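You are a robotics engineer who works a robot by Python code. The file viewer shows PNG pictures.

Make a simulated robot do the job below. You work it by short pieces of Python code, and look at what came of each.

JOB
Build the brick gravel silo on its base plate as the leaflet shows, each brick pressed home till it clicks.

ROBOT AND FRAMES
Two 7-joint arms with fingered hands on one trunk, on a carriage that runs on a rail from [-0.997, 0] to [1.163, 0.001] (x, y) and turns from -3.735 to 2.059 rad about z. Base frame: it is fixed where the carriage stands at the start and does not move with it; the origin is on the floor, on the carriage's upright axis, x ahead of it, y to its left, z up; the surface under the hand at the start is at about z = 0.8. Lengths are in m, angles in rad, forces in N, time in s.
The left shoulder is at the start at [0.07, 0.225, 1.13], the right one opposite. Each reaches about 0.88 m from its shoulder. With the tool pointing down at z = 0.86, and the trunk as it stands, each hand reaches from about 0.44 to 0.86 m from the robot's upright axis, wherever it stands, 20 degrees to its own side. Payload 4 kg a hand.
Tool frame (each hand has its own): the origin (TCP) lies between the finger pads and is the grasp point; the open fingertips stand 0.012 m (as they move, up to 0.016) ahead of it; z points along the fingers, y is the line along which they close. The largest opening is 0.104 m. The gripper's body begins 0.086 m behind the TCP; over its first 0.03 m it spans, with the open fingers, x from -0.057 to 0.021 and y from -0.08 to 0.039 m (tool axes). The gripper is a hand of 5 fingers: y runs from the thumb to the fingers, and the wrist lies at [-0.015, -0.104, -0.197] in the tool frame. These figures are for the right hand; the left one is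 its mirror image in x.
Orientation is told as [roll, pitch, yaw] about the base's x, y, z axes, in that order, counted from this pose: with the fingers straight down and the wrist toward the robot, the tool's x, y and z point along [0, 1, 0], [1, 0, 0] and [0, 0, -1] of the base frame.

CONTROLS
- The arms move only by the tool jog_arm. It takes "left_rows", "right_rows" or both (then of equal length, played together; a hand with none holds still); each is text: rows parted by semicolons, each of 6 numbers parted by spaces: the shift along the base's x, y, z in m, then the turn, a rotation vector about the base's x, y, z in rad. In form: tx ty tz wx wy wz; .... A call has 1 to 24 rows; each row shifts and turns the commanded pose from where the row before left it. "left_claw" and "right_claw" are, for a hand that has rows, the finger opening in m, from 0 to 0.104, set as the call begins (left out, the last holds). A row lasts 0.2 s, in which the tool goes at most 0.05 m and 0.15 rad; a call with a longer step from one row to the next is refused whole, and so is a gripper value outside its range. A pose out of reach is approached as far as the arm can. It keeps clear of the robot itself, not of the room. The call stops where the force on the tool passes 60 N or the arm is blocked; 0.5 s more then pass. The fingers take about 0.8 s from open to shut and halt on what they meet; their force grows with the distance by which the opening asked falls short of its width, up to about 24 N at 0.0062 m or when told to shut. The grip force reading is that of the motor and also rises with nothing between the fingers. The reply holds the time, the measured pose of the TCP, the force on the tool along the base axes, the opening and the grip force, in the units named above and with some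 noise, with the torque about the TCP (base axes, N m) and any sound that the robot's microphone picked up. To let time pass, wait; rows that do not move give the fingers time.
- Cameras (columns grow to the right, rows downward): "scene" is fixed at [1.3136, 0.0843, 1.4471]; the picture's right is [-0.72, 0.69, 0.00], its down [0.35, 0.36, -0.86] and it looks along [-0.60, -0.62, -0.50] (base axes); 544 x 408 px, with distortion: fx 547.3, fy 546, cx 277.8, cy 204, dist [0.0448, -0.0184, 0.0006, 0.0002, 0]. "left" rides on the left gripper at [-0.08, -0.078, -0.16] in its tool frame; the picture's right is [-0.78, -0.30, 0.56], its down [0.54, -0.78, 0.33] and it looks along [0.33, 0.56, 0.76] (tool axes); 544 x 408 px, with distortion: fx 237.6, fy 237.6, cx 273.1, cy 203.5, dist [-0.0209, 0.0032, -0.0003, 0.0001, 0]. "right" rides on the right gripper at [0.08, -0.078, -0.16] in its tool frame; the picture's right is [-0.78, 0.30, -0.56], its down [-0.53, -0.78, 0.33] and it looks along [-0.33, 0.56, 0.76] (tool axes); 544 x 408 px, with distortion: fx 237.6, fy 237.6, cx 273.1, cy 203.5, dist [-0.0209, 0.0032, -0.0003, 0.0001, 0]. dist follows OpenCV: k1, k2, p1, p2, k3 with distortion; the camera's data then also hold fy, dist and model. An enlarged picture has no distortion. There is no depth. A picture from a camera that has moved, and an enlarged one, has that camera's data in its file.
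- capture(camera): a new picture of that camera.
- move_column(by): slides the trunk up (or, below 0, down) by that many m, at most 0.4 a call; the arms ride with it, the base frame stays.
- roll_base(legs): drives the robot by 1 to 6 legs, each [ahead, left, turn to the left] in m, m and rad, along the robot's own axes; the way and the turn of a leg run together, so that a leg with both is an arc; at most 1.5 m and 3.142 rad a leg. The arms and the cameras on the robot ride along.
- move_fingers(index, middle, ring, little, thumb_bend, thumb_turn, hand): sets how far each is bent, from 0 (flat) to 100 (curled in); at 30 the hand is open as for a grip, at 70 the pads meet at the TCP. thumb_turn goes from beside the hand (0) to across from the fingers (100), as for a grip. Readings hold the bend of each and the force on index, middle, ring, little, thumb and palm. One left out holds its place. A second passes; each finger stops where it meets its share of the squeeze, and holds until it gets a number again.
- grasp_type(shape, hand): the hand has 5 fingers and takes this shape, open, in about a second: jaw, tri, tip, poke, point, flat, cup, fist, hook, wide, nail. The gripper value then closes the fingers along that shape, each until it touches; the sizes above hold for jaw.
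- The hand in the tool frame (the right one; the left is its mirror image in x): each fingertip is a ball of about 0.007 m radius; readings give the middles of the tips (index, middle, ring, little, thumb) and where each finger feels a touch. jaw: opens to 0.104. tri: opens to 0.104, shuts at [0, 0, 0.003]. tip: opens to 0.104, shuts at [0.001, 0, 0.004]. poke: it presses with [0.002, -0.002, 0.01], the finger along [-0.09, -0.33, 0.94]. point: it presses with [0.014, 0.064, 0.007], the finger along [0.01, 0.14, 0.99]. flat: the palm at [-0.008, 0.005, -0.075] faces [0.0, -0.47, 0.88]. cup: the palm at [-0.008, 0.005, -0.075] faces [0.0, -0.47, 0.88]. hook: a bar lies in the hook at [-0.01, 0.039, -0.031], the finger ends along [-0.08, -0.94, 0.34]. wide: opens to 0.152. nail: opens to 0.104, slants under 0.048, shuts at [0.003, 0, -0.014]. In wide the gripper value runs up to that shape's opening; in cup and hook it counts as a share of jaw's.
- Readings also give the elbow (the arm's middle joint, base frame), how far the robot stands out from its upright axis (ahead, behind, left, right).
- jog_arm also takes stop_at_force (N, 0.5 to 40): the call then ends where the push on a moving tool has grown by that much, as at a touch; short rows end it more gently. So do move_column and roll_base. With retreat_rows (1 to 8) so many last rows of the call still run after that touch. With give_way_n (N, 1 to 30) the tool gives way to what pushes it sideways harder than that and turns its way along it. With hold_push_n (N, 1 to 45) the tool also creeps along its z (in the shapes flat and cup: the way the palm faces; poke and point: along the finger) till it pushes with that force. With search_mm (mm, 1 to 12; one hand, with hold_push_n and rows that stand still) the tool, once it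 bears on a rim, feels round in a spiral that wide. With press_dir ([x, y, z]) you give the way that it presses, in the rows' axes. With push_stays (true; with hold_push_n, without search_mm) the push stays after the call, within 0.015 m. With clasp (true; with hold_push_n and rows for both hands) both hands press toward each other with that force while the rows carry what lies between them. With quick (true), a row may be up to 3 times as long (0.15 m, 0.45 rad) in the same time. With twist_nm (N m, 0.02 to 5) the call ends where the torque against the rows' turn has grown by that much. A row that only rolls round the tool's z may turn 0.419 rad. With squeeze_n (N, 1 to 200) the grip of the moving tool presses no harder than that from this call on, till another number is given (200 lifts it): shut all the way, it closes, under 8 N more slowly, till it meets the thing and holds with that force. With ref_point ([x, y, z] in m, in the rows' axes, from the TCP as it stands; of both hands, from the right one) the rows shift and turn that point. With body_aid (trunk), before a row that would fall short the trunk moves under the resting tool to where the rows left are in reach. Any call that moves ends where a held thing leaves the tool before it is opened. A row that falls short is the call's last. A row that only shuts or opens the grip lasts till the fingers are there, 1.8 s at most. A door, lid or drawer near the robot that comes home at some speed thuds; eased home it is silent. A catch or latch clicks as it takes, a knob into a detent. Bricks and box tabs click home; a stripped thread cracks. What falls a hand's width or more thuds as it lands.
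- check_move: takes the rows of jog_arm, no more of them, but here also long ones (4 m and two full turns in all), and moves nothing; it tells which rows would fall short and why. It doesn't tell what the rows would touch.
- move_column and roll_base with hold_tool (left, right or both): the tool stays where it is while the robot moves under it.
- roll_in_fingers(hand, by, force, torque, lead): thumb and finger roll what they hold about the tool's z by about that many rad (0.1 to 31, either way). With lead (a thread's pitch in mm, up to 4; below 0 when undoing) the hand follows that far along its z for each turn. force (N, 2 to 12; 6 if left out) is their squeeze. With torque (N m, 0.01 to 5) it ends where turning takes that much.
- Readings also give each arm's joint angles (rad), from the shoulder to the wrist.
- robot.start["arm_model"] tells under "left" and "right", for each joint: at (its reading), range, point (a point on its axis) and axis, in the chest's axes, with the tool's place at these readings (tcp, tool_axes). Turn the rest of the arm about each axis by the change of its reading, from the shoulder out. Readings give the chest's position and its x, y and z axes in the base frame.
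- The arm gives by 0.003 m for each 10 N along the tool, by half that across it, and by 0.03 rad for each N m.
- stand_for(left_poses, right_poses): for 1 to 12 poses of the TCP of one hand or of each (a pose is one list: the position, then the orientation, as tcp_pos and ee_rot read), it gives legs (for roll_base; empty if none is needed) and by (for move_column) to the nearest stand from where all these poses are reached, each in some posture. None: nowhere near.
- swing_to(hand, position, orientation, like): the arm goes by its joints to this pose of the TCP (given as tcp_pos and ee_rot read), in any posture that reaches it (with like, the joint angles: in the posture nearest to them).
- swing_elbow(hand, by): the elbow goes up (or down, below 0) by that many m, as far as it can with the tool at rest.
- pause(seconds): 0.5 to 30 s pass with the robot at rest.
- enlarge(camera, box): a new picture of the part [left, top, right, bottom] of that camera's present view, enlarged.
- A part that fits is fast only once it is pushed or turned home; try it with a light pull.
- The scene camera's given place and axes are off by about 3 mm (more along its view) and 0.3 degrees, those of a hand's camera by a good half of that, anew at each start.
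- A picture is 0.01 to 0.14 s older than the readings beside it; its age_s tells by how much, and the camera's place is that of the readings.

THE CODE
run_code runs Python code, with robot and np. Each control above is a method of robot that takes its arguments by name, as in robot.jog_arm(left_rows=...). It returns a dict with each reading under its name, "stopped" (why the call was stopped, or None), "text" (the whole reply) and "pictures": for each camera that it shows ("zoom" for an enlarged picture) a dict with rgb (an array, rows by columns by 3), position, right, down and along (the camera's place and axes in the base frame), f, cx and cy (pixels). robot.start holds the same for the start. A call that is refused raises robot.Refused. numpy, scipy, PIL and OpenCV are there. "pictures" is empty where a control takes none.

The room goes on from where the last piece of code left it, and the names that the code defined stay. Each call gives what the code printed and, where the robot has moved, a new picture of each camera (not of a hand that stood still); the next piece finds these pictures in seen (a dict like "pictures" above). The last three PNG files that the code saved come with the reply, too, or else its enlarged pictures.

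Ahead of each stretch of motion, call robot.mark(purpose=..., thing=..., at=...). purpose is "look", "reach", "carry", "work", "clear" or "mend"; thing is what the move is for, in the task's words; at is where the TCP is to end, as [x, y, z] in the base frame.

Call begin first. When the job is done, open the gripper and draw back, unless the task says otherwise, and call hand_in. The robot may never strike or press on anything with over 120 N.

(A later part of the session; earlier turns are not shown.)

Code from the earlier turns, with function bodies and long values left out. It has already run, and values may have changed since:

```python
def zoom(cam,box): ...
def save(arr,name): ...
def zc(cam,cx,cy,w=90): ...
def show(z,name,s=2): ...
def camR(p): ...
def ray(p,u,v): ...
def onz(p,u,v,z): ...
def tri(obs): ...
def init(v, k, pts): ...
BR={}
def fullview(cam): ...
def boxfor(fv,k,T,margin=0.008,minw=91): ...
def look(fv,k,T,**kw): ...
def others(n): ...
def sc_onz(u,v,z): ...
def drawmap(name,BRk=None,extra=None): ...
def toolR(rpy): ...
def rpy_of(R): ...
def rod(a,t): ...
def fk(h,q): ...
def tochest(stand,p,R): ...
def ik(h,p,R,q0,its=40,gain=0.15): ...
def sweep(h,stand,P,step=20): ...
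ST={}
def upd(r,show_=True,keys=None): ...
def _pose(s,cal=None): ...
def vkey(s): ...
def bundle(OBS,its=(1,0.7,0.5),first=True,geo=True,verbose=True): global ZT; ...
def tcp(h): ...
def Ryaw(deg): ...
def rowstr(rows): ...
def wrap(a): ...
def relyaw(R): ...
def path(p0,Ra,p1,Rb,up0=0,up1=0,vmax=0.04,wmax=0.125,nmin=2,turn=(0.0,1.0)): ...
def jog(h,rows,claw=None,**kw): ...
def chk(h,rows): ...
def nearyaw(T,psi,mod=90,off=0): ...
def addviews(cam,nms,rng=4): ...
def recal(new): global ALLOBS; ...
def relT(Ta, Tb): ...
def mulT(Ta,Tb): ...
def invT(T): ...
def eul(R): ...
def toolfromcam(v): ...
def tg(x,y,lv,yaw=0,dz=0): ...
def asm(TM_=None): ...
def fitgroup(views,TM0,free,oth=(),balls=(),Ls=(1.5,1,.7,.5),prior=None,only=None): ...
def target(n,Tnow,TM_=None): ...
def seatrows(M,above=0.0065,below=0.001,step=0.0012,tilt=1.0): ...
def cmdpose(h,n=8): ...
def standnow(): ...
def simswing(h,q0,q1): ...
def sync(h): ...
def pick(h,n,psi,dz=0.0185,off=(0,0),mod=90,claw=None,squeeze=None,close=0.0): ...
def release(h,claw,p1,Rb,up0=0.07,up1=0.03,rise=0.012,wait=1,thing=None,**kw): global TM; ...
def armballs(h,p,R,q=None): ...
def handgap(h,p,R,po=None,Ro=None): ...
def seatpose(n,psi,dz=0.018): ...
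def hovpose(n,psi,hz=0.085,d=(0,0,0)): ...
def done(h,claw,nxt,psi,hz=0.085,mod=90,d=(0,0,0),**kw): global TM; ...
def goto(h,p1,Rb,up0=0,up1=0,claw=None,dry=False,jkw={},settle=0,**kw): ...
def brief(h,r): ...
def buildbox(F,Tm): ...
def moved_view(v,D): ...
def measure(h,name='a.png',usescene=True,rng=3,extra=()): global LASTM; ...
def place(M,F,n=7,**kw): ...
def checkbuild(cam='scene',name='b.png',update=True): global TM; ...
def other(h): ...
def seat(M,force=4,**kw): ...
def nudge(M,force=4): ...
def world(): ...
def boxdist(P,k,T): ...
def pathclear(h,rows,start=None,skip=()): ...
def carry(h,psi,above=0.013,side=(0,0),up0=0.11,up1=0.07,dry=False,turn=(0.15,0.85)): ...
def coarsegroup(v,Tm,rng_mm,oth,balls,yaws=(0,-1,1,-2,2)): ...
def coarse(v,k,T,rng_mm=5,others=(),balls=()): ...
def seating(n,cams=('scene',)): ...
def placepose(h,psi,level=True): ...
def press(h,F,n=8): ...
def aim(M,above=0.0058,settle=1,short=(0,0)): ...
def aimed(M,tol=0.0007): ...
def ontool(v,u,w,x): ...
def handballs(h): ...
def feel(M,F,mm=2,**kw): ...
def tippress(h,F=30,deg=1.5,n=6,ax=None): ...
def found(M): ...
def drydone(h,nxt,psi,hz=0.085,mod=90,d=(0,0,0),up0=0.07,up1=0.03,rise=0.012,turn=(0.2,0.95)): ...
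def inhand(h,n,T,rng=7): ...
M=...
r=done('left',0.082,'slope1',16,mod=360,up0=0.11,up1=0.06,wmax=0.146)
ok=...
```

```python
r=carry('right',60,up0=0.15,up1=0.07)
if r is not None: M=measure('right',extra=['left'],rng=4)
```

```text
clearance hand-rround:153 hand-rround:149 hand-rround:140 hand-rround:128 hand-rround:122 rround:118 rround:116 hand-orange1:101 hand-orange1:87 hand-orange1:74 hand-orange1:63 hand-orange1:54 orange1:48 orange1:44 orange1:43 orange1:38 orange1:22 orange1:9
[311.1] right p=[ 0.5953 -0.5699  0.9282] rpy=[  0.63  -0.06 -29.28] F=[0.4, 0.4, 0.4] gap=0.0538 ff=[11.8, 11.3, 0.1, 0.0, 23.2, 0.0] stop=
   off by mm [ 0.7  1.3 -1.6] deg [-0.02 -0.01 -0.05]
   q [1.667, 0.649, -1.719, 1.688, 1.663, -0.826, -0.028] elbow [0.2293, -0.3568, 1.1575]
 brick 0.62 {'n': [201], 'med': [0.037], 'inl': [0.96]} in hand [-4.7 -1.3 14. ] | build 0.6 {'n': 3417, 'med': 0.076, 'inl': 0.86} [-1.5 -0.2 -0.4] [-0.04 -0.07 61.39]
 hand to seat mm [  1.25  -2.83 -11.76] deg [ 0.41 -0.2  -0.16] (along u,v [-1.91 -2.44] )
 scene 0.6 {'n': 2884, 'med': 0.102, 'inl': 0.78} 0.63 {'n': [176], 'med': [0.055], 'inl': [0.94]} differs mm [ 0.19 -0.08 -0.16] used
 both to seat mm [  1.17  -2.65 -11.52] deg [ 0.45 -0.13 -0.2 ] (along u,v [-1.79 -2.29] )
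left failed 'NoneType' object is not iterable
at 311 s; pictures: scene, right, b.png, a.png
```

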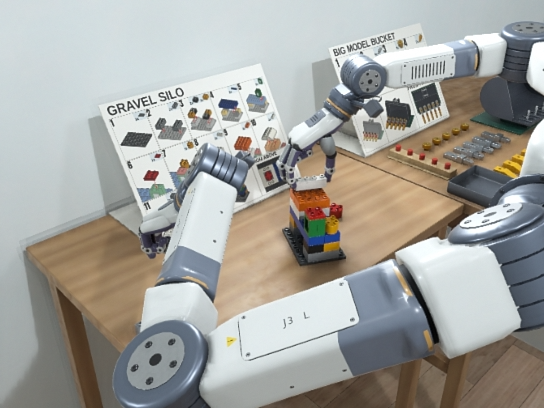

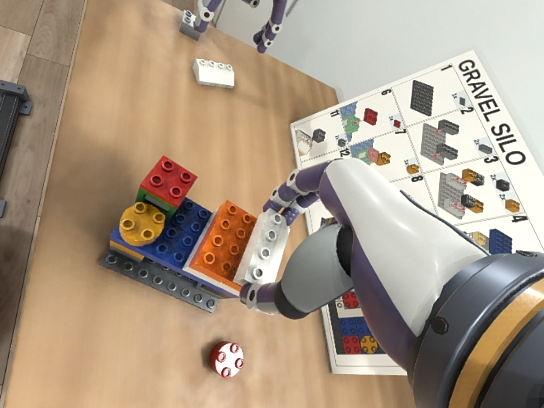

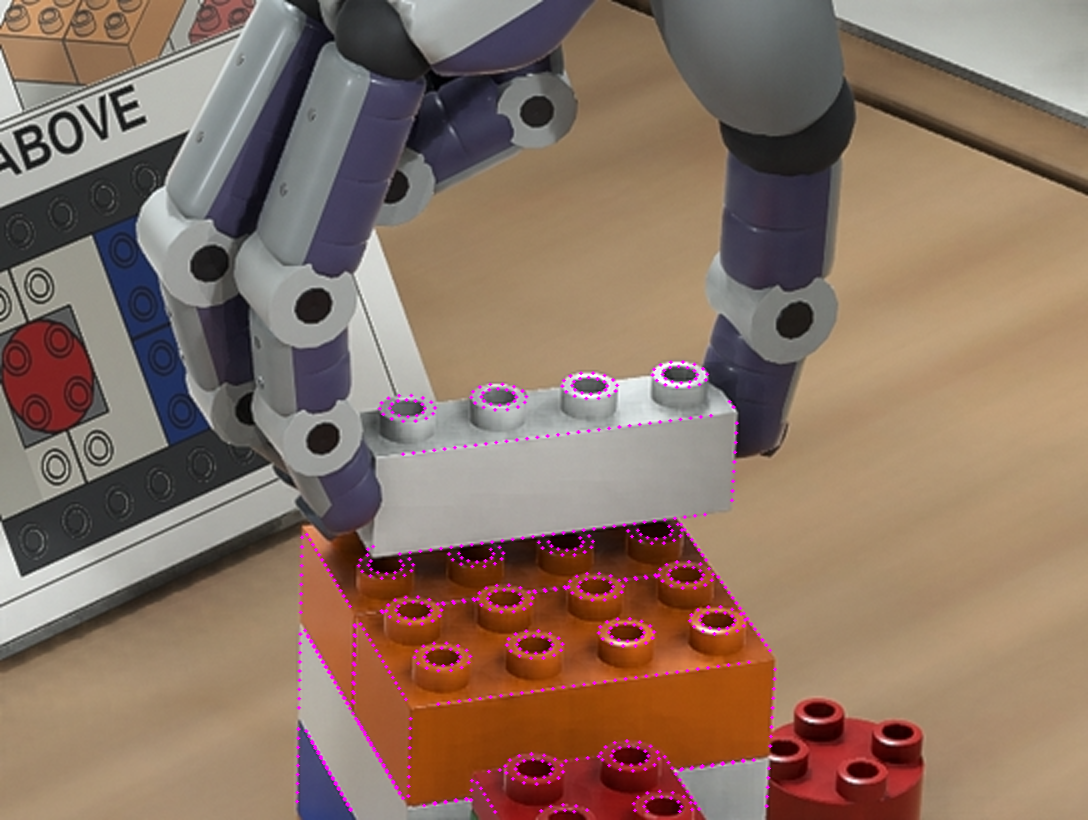

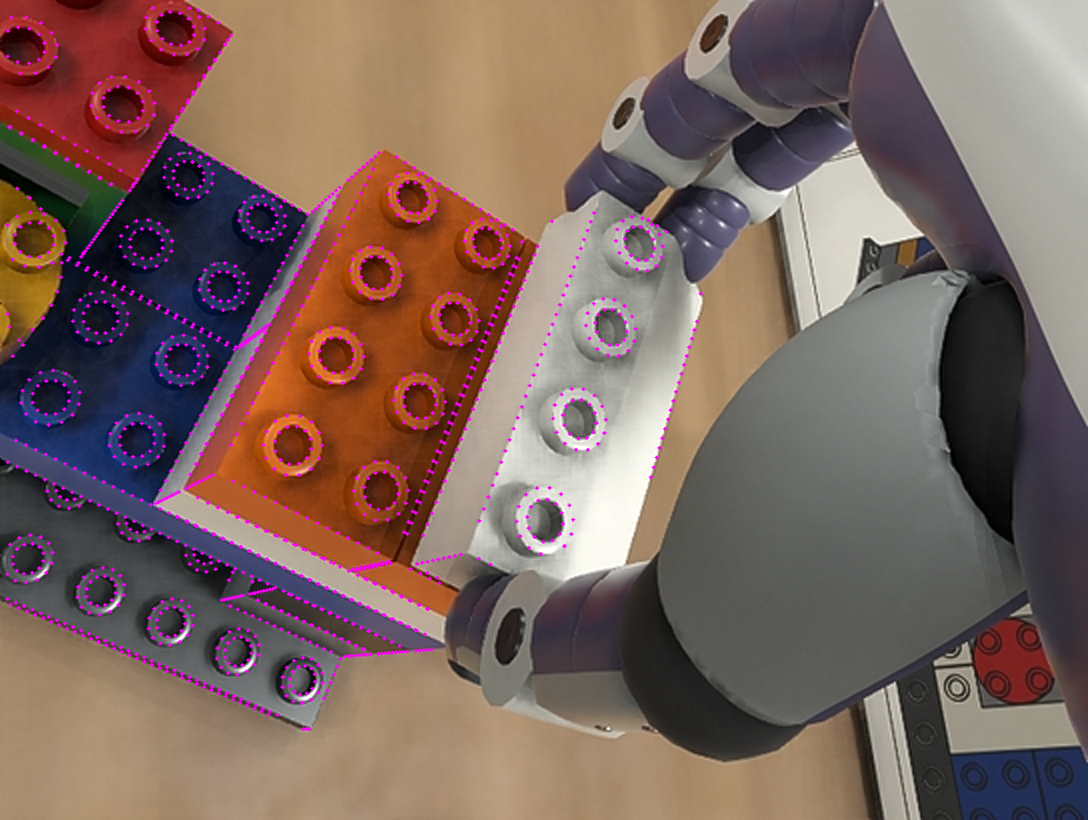

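```python
ok=place(M,28,8); print(ok)
```

```text
[313.5] right p=[ 0.5959 -0.5747  0.9204] rpy=[  0.69   0.29 -29.28] F=[0.4, -0.5, 1.0] gap=0.0525 ff=[12.1, 11.6, 0.2, 0.1, 23.5, 0.1] stop=stopped in row 9 (right hand): the force on the tool changed by as much as was asked; the 
 brick 0.64 {'n': [209], 'med': [0.032], 'inl': [0.92]} in hand [-3.9 -1.9 13.5] | build 0.59 {'n': 3463, 'med': 0.08, 'inl': 0.85} [-2.8 -1.   0.1] [ 0.01  0.01 62.  ]
 hand to seat mm [ 0.09 -0.12 -3.86] deg [ 0.29 -0.63 -0.12] (along u,v [-0.06 -0.13] )
 scene 0.6 {'n': 2775, 'med': 0.1, 'inl': 0.79} 0.63 {'n': [177], 'med': [0.054], 'inl': [0.9]} differs mm [ 0.19 -0.05 -0.19] used
 both to seat mm [ 0.01  0.08 -3.6 ] deg [ 0.37 -0.58 -0.16] (along u,v [0.08 0.02] )
left failed 'NoneType' object is not iterable
[315.4] right p=[ 0.5975 -0.5747  0.915 ] rpy=[  0.57  -0.4  -29.16] F=[-2.8, 0.6, 27.2] gap=0.0532 ff=[11.8, 12.0, 0.0, 0.1, 26.2, 0.0] stop=
   heard None tips [[0.0085, 0.0326, 0.0037], [-0.0078, 0.034, 0.0028], [-0.0243, -0.0038, -0.0652], [-0.0379, -0.0061, -0.0712], [0.0004, -0.0388, 0.0032]] M [0.06, 0.2, 0.02]
 brick 0.5 {'n': [198], 'med': [0.046], 'inl': [0.94]} in hand [-4.  -3.  11.2] | build 0.59 {'n': 3408, 'med': 0.083, 'inl': 0.84} [-2.2 -0.5 -0.1] [ 0.07 -0.11 62.03]
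 hand to seat mm [ 0.11 -0.11 -1.09] deg [ 2.58 -1.45 -0.02] (along u,v [-0.05 -0.15] )
 scene 0.6 {'n': 2829, 'med': 0.101, 'inl': 0.78} 0.63 {'n': [158], 'med': [0.075], 'inl': [0.84]} differs mm [ 0.23 -0.06 -0.24] used
 both to seat mm [ 0.04  0.13 -0.77] deg [ 2.66 -1.43 -0.06] (along u,v [0.13 0.03] )
left failed 'NoneType' object is not iterable
False
at 315 s; pictures: scene, right, b.png, a.png
```

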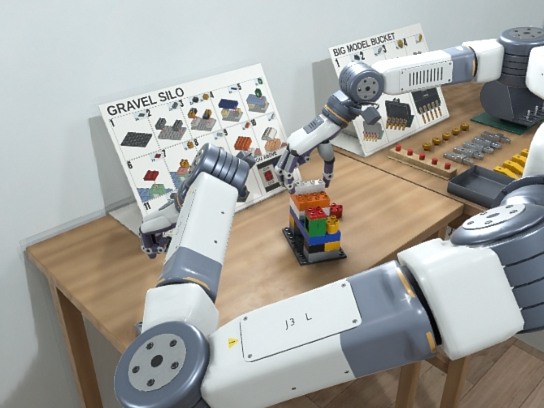

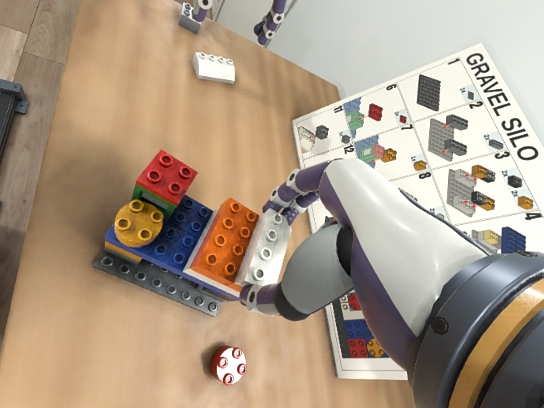

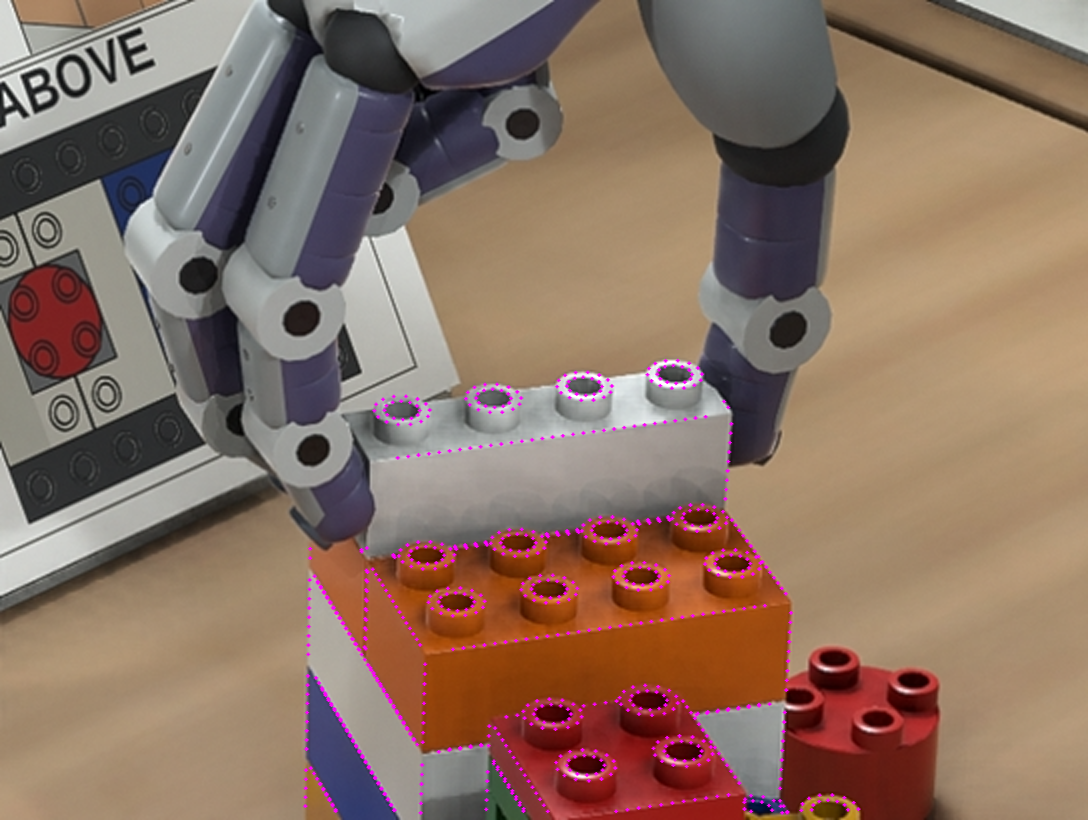

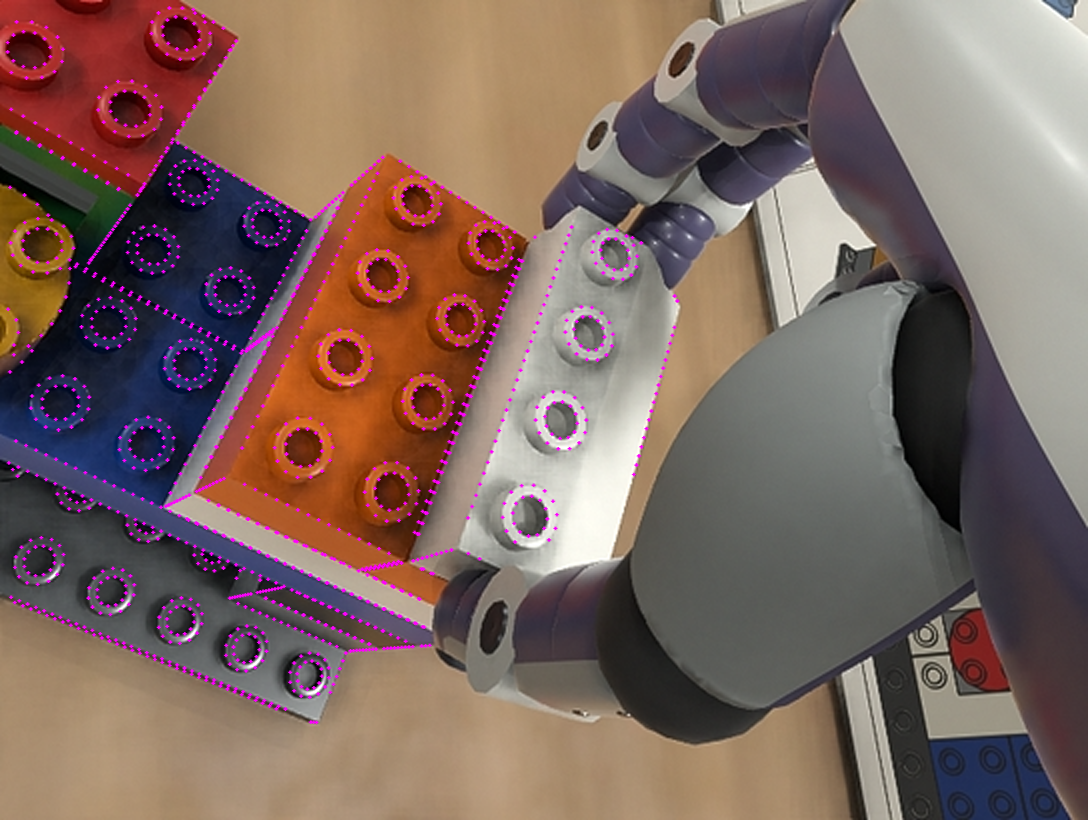

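```python
tippress('right',31,5.5,7)
```

```text
[317.1] right p=[ 0.596  -0.5751  0.913 ] rpy=[  5.79  -0.4  -29.45] F=[-3.8, 0.3, 29.6] gap=0.0531 ff=[11.5, 11.7, 0.0, 0.1, 26.6, 0.0] stop= heard: click
   heard click tips [[0.0085, 0.0326, 0.0037], [-0.0084, 0.0333, 0.0028], [-0.0243, -0.0038, -0.0652], [-0.0379, -0.0061, -0.0712], [0.0004, -0.0388, 0.0032]] M [0.05, 0.16, 0.07]
 brick 0.41 {'n': [168], 'med': [0.091], 'inl': [0.68]} in hand [-3.2 -1.4 11.4] | build 0.57 {'n': 3430, 'med': 0.078, 'inl': 0.84} [-2.2 -1.7 -1.2] [-0.01  0.03 62.07]
 hand to seat mm [-0.72 -1.44  0.33] deg [-3.31  1.82 -0.1 ] (along u,v [-1.61 -0.04] )
 scene 0.6 {'n': 2825, 'med': 0.098, 'inl': 0.79} 0.57 {'n': [149], 'med': [0.128], 'inl': [0.75]} differs mm [ 0.16 -0.07 -0.13] used
 both to seat mm [-0.25 -0.42  0.14] deg [-0.94  0.51 -0.14] (along u,v [-0.49  0.03] )
left failed 'NoneType' object is not iterable
at 317 s; pictures: scene, right, b.png, a.png
```

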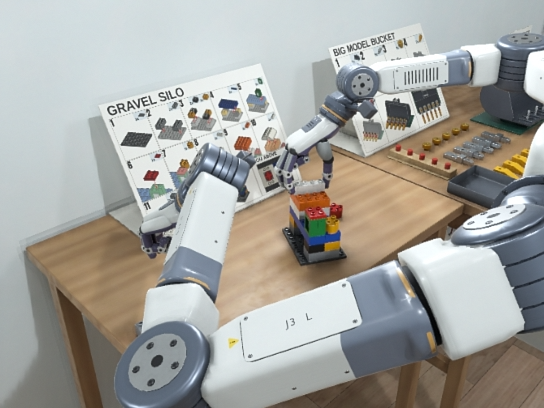

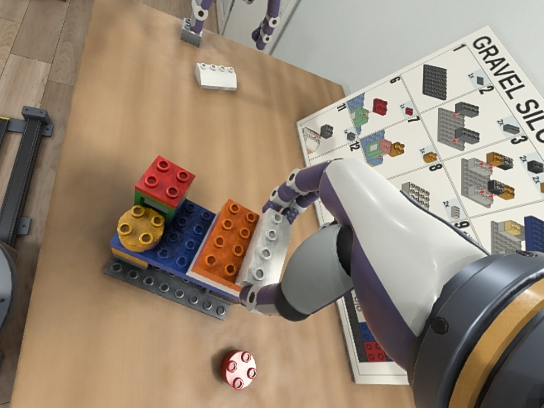

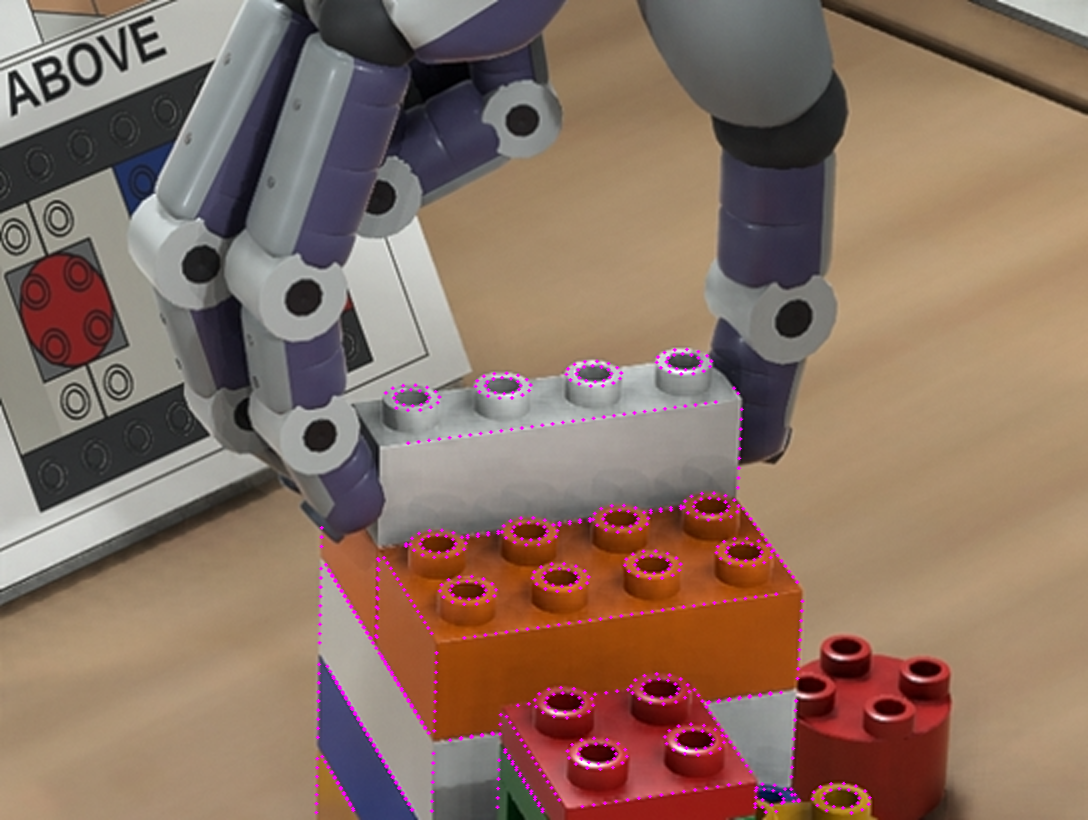

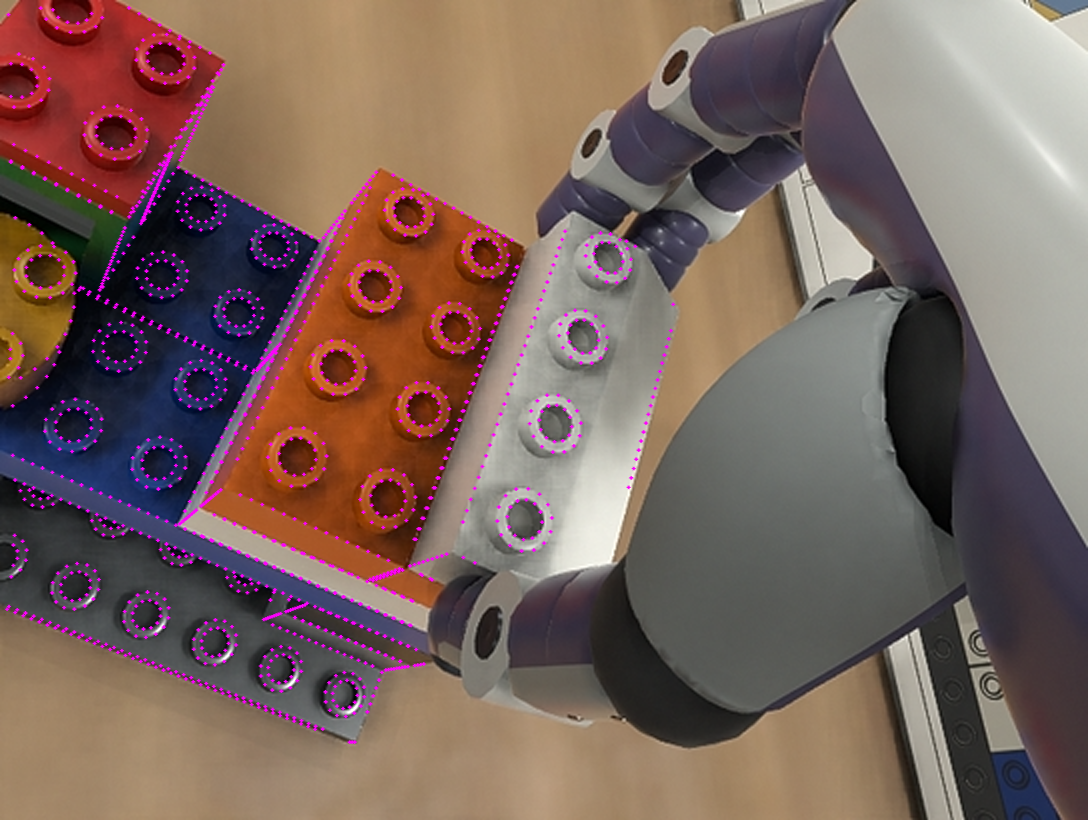

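```python
pl,Rl=seatpose('slope1',-120,0.025); pg,Rg=seatpose('grey22',-120,0.03)
for d in [(-0.06,0,0.0),(-0.09,0,0.0),(-0.12,0,0.0),(-0.09,-0.02,0.0)]:
    p,R=hovpose('rround',17,0.085,d); print(d,handgap('left',pl,Rl,p,R),handgap('left',pg,Rg,p,R))
drydone('right','rround',17,d=(-0.11,0,0),up0=0.09,up1=0.04)
```

```text
(-0.06, 0, 0.0) 0.062 0.053
(-0.09, 0, 0.0) 0.082 0.072
(-0.12, 0, 0.0) 0.106 0.096
(-0.09, -0.02, 0.0) 0.075 0.062
10 hand-slope2:-7 hand-slope2:7 hand-slope2:23 hand-slope2:26 hand-slope2:35 hand-slope2:55 hand-slope2:79 hand-rround:95 hand-rround:94 hand-rround:91
at 317 s; pictures: none, as the robot has not moved
```

```python
r=done('right',0.080,'rround',17,d=(-0.095,0,0),up0=0.10,up1=0.04)
checkbuild('scene'); seating('slope2',('scene','right'))
if not r['stopped']:
    k,T=BR['slope1']; F=fullview('left'); v=look(F,k,T); T1,s=coarse(v,k,T,4,(),handballs('left')); print(s,(T1[0]-T[0])*1e3)
    ok=pick('left','slope1',16,dz=0.0145,off=(0.0007,0),mod=360,claw=0.080)
    if ok:
        carry('left',-120,side=(0.006,0),up0=0.16,up1=0.10,dry=True); p,Rb=placepose('left',-120); print(p,np.degrees(relyaw(Rb)),handgap('left',p,Rb))
```

```text
commanded minus measured mm [  0.1   1.3 -19.3] F 29.6
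[320.0] right p=[ 0.4049 -0.5789  0.8866] rpy=[  0.23   0.17 -73.05] F=[0.5, -1.2, 0.9] gap=0.0785 ff=[0.0, 0.1, 0.0, 0.0, 0.0, 0.0] stop=
   off by mm [ 1.4 -1.2  1.1] deg [ 0.23 -0.17  0.27] q [1.665, 1.051, -1.826, 1.897, 1.134, -0.871, 0.75]
 build from scene 0.56 {'n': 2323, 'med': 0.104, 'inl': 0.78} shift mm [-0.1   2.17  0.  ] at [ 0.6155 -0.5332  0.8005] yaw 61.72 ok
   scene 0.59 {'n': 2855, 'med': 0.09, 'inl': 0.81}
 seating slope2 {'n': [207], 'med': [0.07], 'inl': [0.95]} corner heights mm [-0.11, 0.24, 0.16, 0.51]
0.854080110175375 [-1.35908987 -1.52202585  0.02470621]
[321.4] left p=[ 0.9083 -0.5826  0.8158] rpy=[  0.     0.06 -73.68] F=[-0.3, 0.1, -0.3] gap=0.0789 ff=[0.0, 0.0, 0.0, 0.0, 0.1, 0.0] stop=
   off by mm [-0.9  0.1  0.8] deg [ 0.05  0.02 -0.04]
[322.9] left p=[ 0.9082 -0.5826  0.8159] rpy=[  0.    -0.06 -73.68] F=[0.4, 0.4, 1.1] gap=0.0535 ff=[12.5, 10.9, 0.0, 0.1, 23.3, 0.0] stop=
   tips [[-0.0089, 0.0357, 0.0035], [0.0077, 0.036, 0.0031], [0.0239, -0.0073, -0.0609], [0.0358, -0.0068, -0.0665], [0.0005, -0.0366, 0.0032]] touch [[-0.0093, 0.0327, 0.0042], [0.0082, 0.0319, 0.0043], None, None, [0.0005, -0.0311, 0.0028]]
   in hand 0.79 {'n': [184], 'med': [0.045], 'inl': [0.91]} [-0.2  1.5 14.5] moved [-0.1 -1.2  0.9] [  0.36   0.17 -74.38] was -73.64
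   clearance grey22:62 grey22:65 grey22:81 grey22:111 grey22:137 grey22:155 redplate:148 redplate:140 redplate:133 redplate:121 redplate:109 redplate:98 redplate:88 redplate:79 redplate:71 redplate:64 redplate:59 slope2:54 slope2:47 slope2:43 slope2:40 slope2:29 slope2:8 hand-slope2:5
   not carried
[ 0.60857795 -0.54828638  0.91735332] -117.5838145657687 0.091
at 323 s; pictures: scene, right, left, b.png, c.png
```

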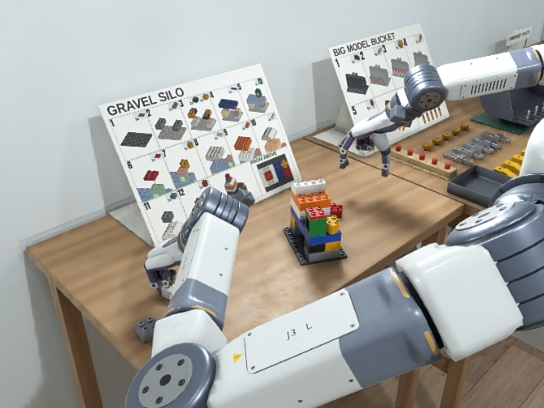

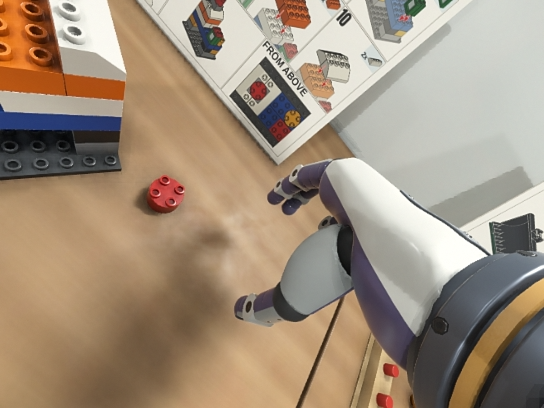

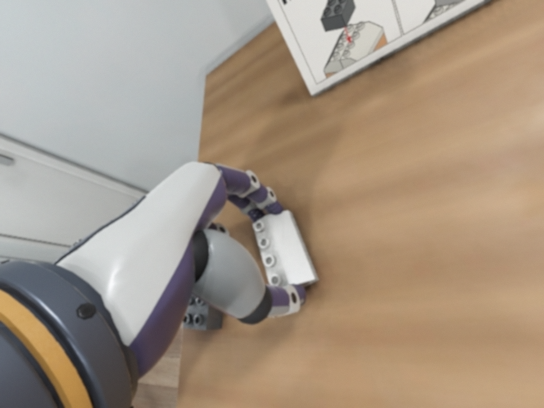

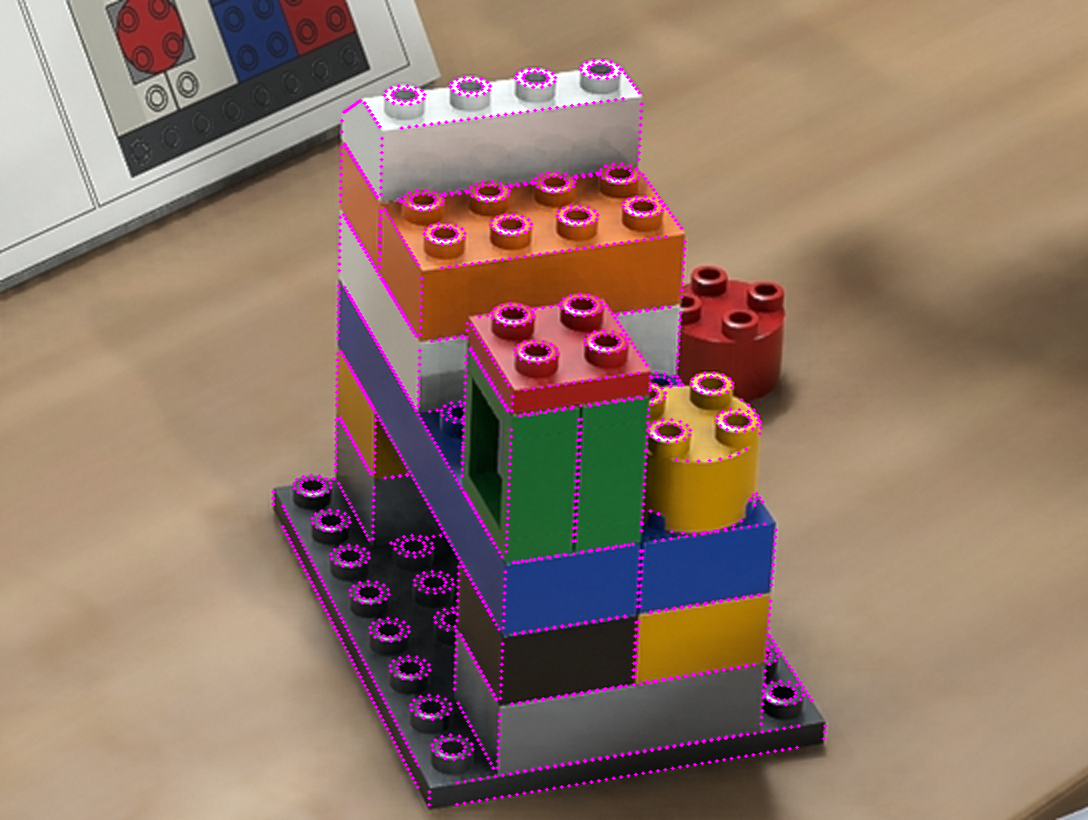

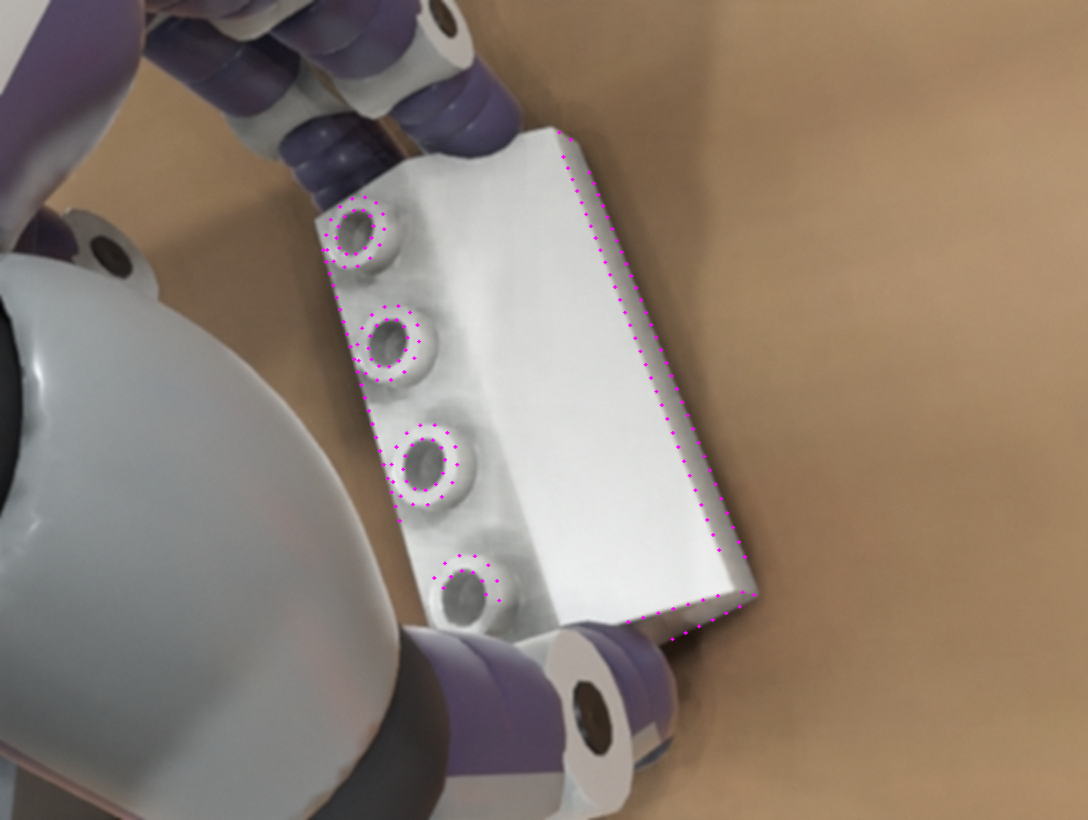

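```python
r=carry('left',-120,side=(0.0065,0),up0=0.14,up1=0.09)
if r is not None: M=measure('left',extra=['right'],rng=4)
```

```text
clearance grey22:62 grey22:66 grey22:82 grey22:112 grey22:135 grey22:150 redplate:146 redplate:138 redplate:130 redplate:117 redplate:105 redplate:93 redplate:82 redplate:72 redplate:64 redplate:56 redplate:51 hand-slope2:47 slope2:40 slope2:37 slope2:35 slope2:27 slope2:8 hand-slope2:6
[328.2] left p=[ 0.6127 -0.5428  0.9305] rpy=[ -0.52  -0.57 152.35] F=[-0.3, -0.6, -0.1] gap=0.0528 ff=[12.4, 10.7, 0.0, 0.0, 23.2, 0.1] stop=
[328.7] left p=[ 0.6128 -0.5428  0.9309] rpy=[ -0.4   -0.46 152.46] F=[-0.4, -0.3, -0.1] gap=0.0528 ff=[12.4, 10.8, 0.0, 0.0, 23.1, 0.0] stop=
   off by mm [ 1.1 -0.2  0.5] deg [0.15 0.19 0.05]
   q [1.25, 0.185, -1.023, 1.213, 1.689, -1.613, -1.089] elbow [0.9157, -0.3892, 1.0374]
 brick 0.62 {'n': [192], 'med': [0.065], 'inl': [0.92]} in hand [-2.7 -2.3 15.9] | build 0.59 {'n': 3396, 'med': 0.142, 'inl': 0.66} [ 2.2 -0.7 -0.2] [-0.26 -0.09 61.73]
 hand to seat mm [ -6.41  -6.63 -12.32] deg [-0.41 -0.74 -0.55] (along u,v [-8.89  2.57] )
 scene 0.06 {'n': 588, 'med': 0.124, 'inl': 0.65} 0.67 {'n': [197], 'med': [0.044], 'inl': [0.91]} differs mm [-0.03  0.34 -0.36] not used
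right failed 'NoneType' object has no attribute 'pose'
at 329 s; pictures: scene, left, b.png, a.png
```

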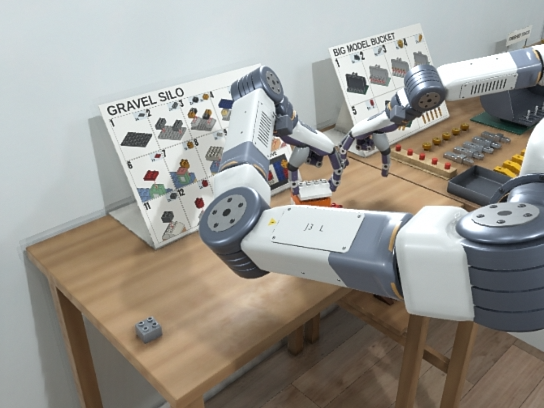

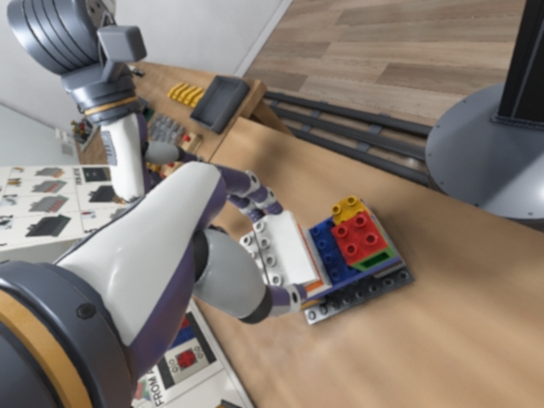

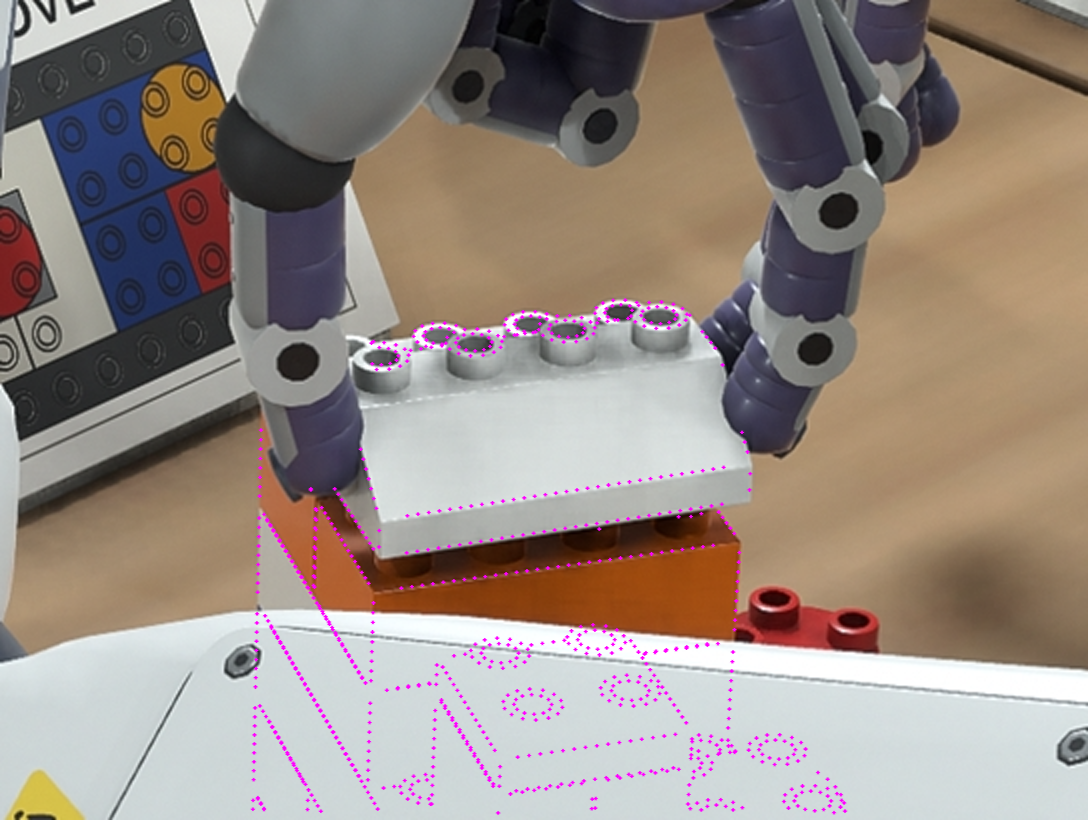

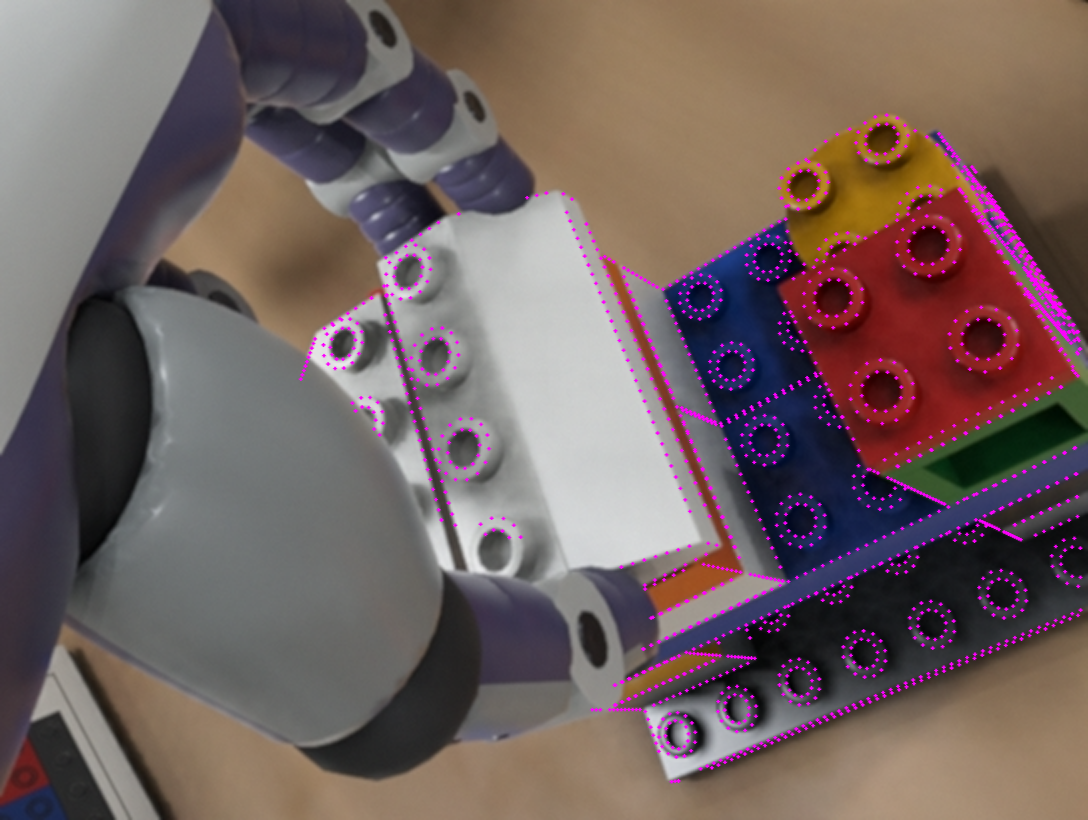

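```python
ok=place(M,28,8); print(ok)
```

```text
[330.8] left p=[ 0.6066 -0.5478  0.9215] rpy=[ -0.17   0.17 151.95] F=[0.0, -0.7, 1.5] gap=0.0527 ff=[12.6, 10.8, 0.0, 0.0, 23.6, 0.1] stop=stopped in row 8 (left hand): the force on the tool changed by as much as was asked; the c
 brick 0.68 {'n': [184], 'med': [0.064], 'inl': [0.89]} in hand [-1.2 -0.9 16.3] | build 0.61 {'n': 3610, 'med': 0.132, 'inl': 0.68} [ 0.5  0.4 -0.5] [-0.15 -0.23 61.81]
 hand to seat mm [ 0.03  0.07 -2.9 ] deg [ 0.    0.01 -0.07] (along u,v [0.06 0.01] )
 scene 0.05 {'n': 534, 'med': 0.105, 'inl': 0.72} 0.68 {'n': [192], 'med': [0.05], 'inl': [0.93]} differs mm [-0.13 -0.01  0.18] not used
right failed 'NoneType' object has no attribute 'pose'
[332.6] left p=[ 0.6043 -0.5496  0.9156] rpy=[  0.11   0.23 151.78] F=[2.2, -1.0, 27.2] gap=0.0531 ff=[12.7, 10.9, 0.0, 0.1, 26.3, 0.1] stop= heard: click
   heard click tips [[-0.0088, 0.033, 0.0027], [0.0079, 0.0352, 0.0027], [0.0248, -0.0051, -0.0648], [0.0365, -0.0064, -0.0708], [-0.002, -0.0383, 0.0034]] M [-0.02, -0.11, 0.05]
 brick 0.7 {'n': [154], 'med': [0.038], 'inl': [0.89]} in hand [-4.7 -1.3 12.8] | build 0.57 {'n': 3635, 'med': 0.155, 'inl': 0.62} [0.7 1.4 0.8] [-0.2  -0.15 61.7 ]
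 hand to seat mm [0.45 0.1  0.86] deg [-0.12 -0.57  0.22] (along u,v [ 0.31 -0.35] )
 scene 0.06 {'n': 559, 'med': 0.152, 'inl': 0.6} 0.62 {'n': [200], 'med': [0.084], 'inl': [0.97]} differs mm [-0.07 -0.04  0.14] not used
right failed 'NoneType' object has no attribute 'pose'
True
at 333 s; pictures: scene, left, b.png, a.png
```

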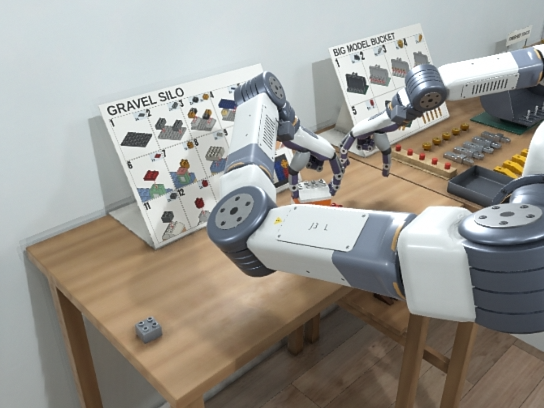

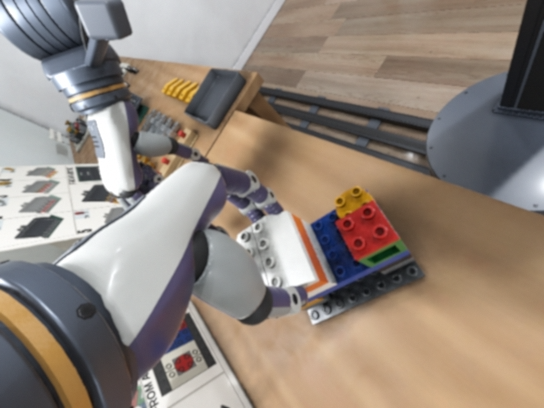

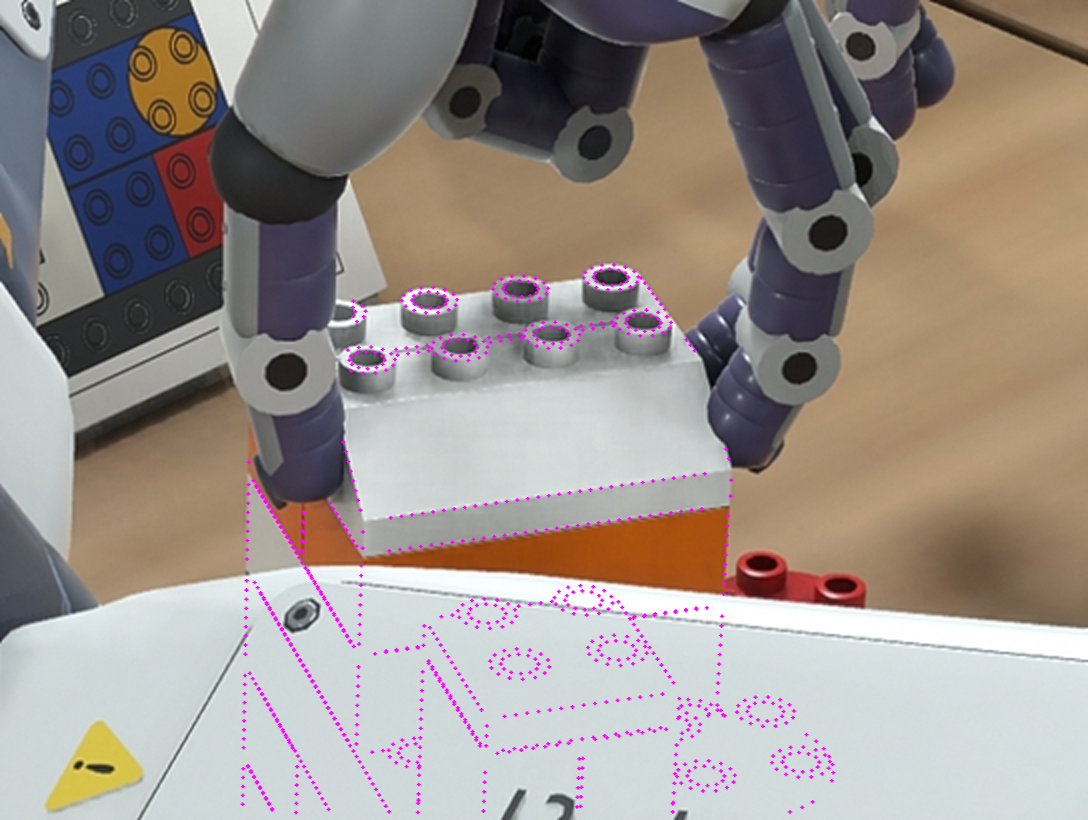

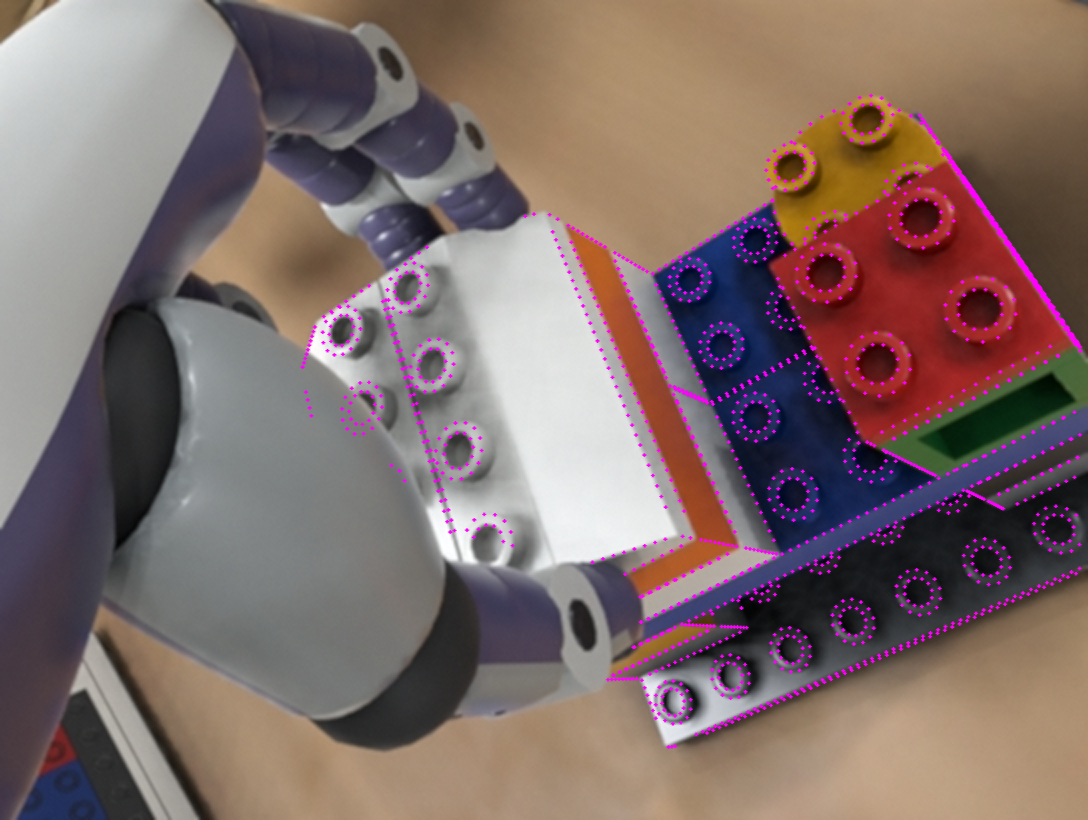

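```python
drydone('left','grey22',-95,up0=0.11,up1=0.05)
p,R=tcp('left'); p1,R1=hovpose('grey22',-95); rows,_=path(p,R,p1,R1,0.11,0.05); rows+=[np.r_[0,0,-0.033,0,0,0]]*2
print(chk('left',rows))
q=np.array(ST['left_joint angles']); pp,RR=tochest(standnow(),p1-[0,0,0.066],R1); print(ik('left',pp,RR,q,60))
```

```text
14 hand-slope1:-5 hand-slope1:9 hand-slope1:27 hand-slope1:37 hand-slope1:46 hand-redplate:69 hand-redplate:90 hand-redplate:116 hand-grey22:135 hand-grey22:111 hand-grey22:92 hand-grey22:77 hand-grey22:63 hand-grey22:53
every row is in reach
left fingertips at the last pose, as now bent (base frame): [[0.968, -0.531, 0.801], [0.966, -0.548, 0.801], [1.003, -0.569, 0.869], [1.003, -0.581, 0.875], [1.039, -0.545, 0.801]]
(array([ 1.00897193,  0.94031137, -0.98924672,  1.21144151,  1.87829114, -1.52033244, -1.5233151 ]), np.float64(2.554203068336272e-16), np.float64(0.4867975631960204), array([[ 0.07      ,  0.155     ,  0.        ],
       [ 0.07      ,  0.225     ,  0.        ],
       [ 0.12088235,  0.30736609, -0.03207169],
       [ 0.25694209,  0.48977209, -0.10464751],
       [ 0.36098289,  0.49021441, -0.11248491],
       [ 0.57506293,  0.45159137, -0.11500417],
       [ 0.57142162,  0.41876996, -0.1589624 ]]))
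at 333 s; pictures: scene
```

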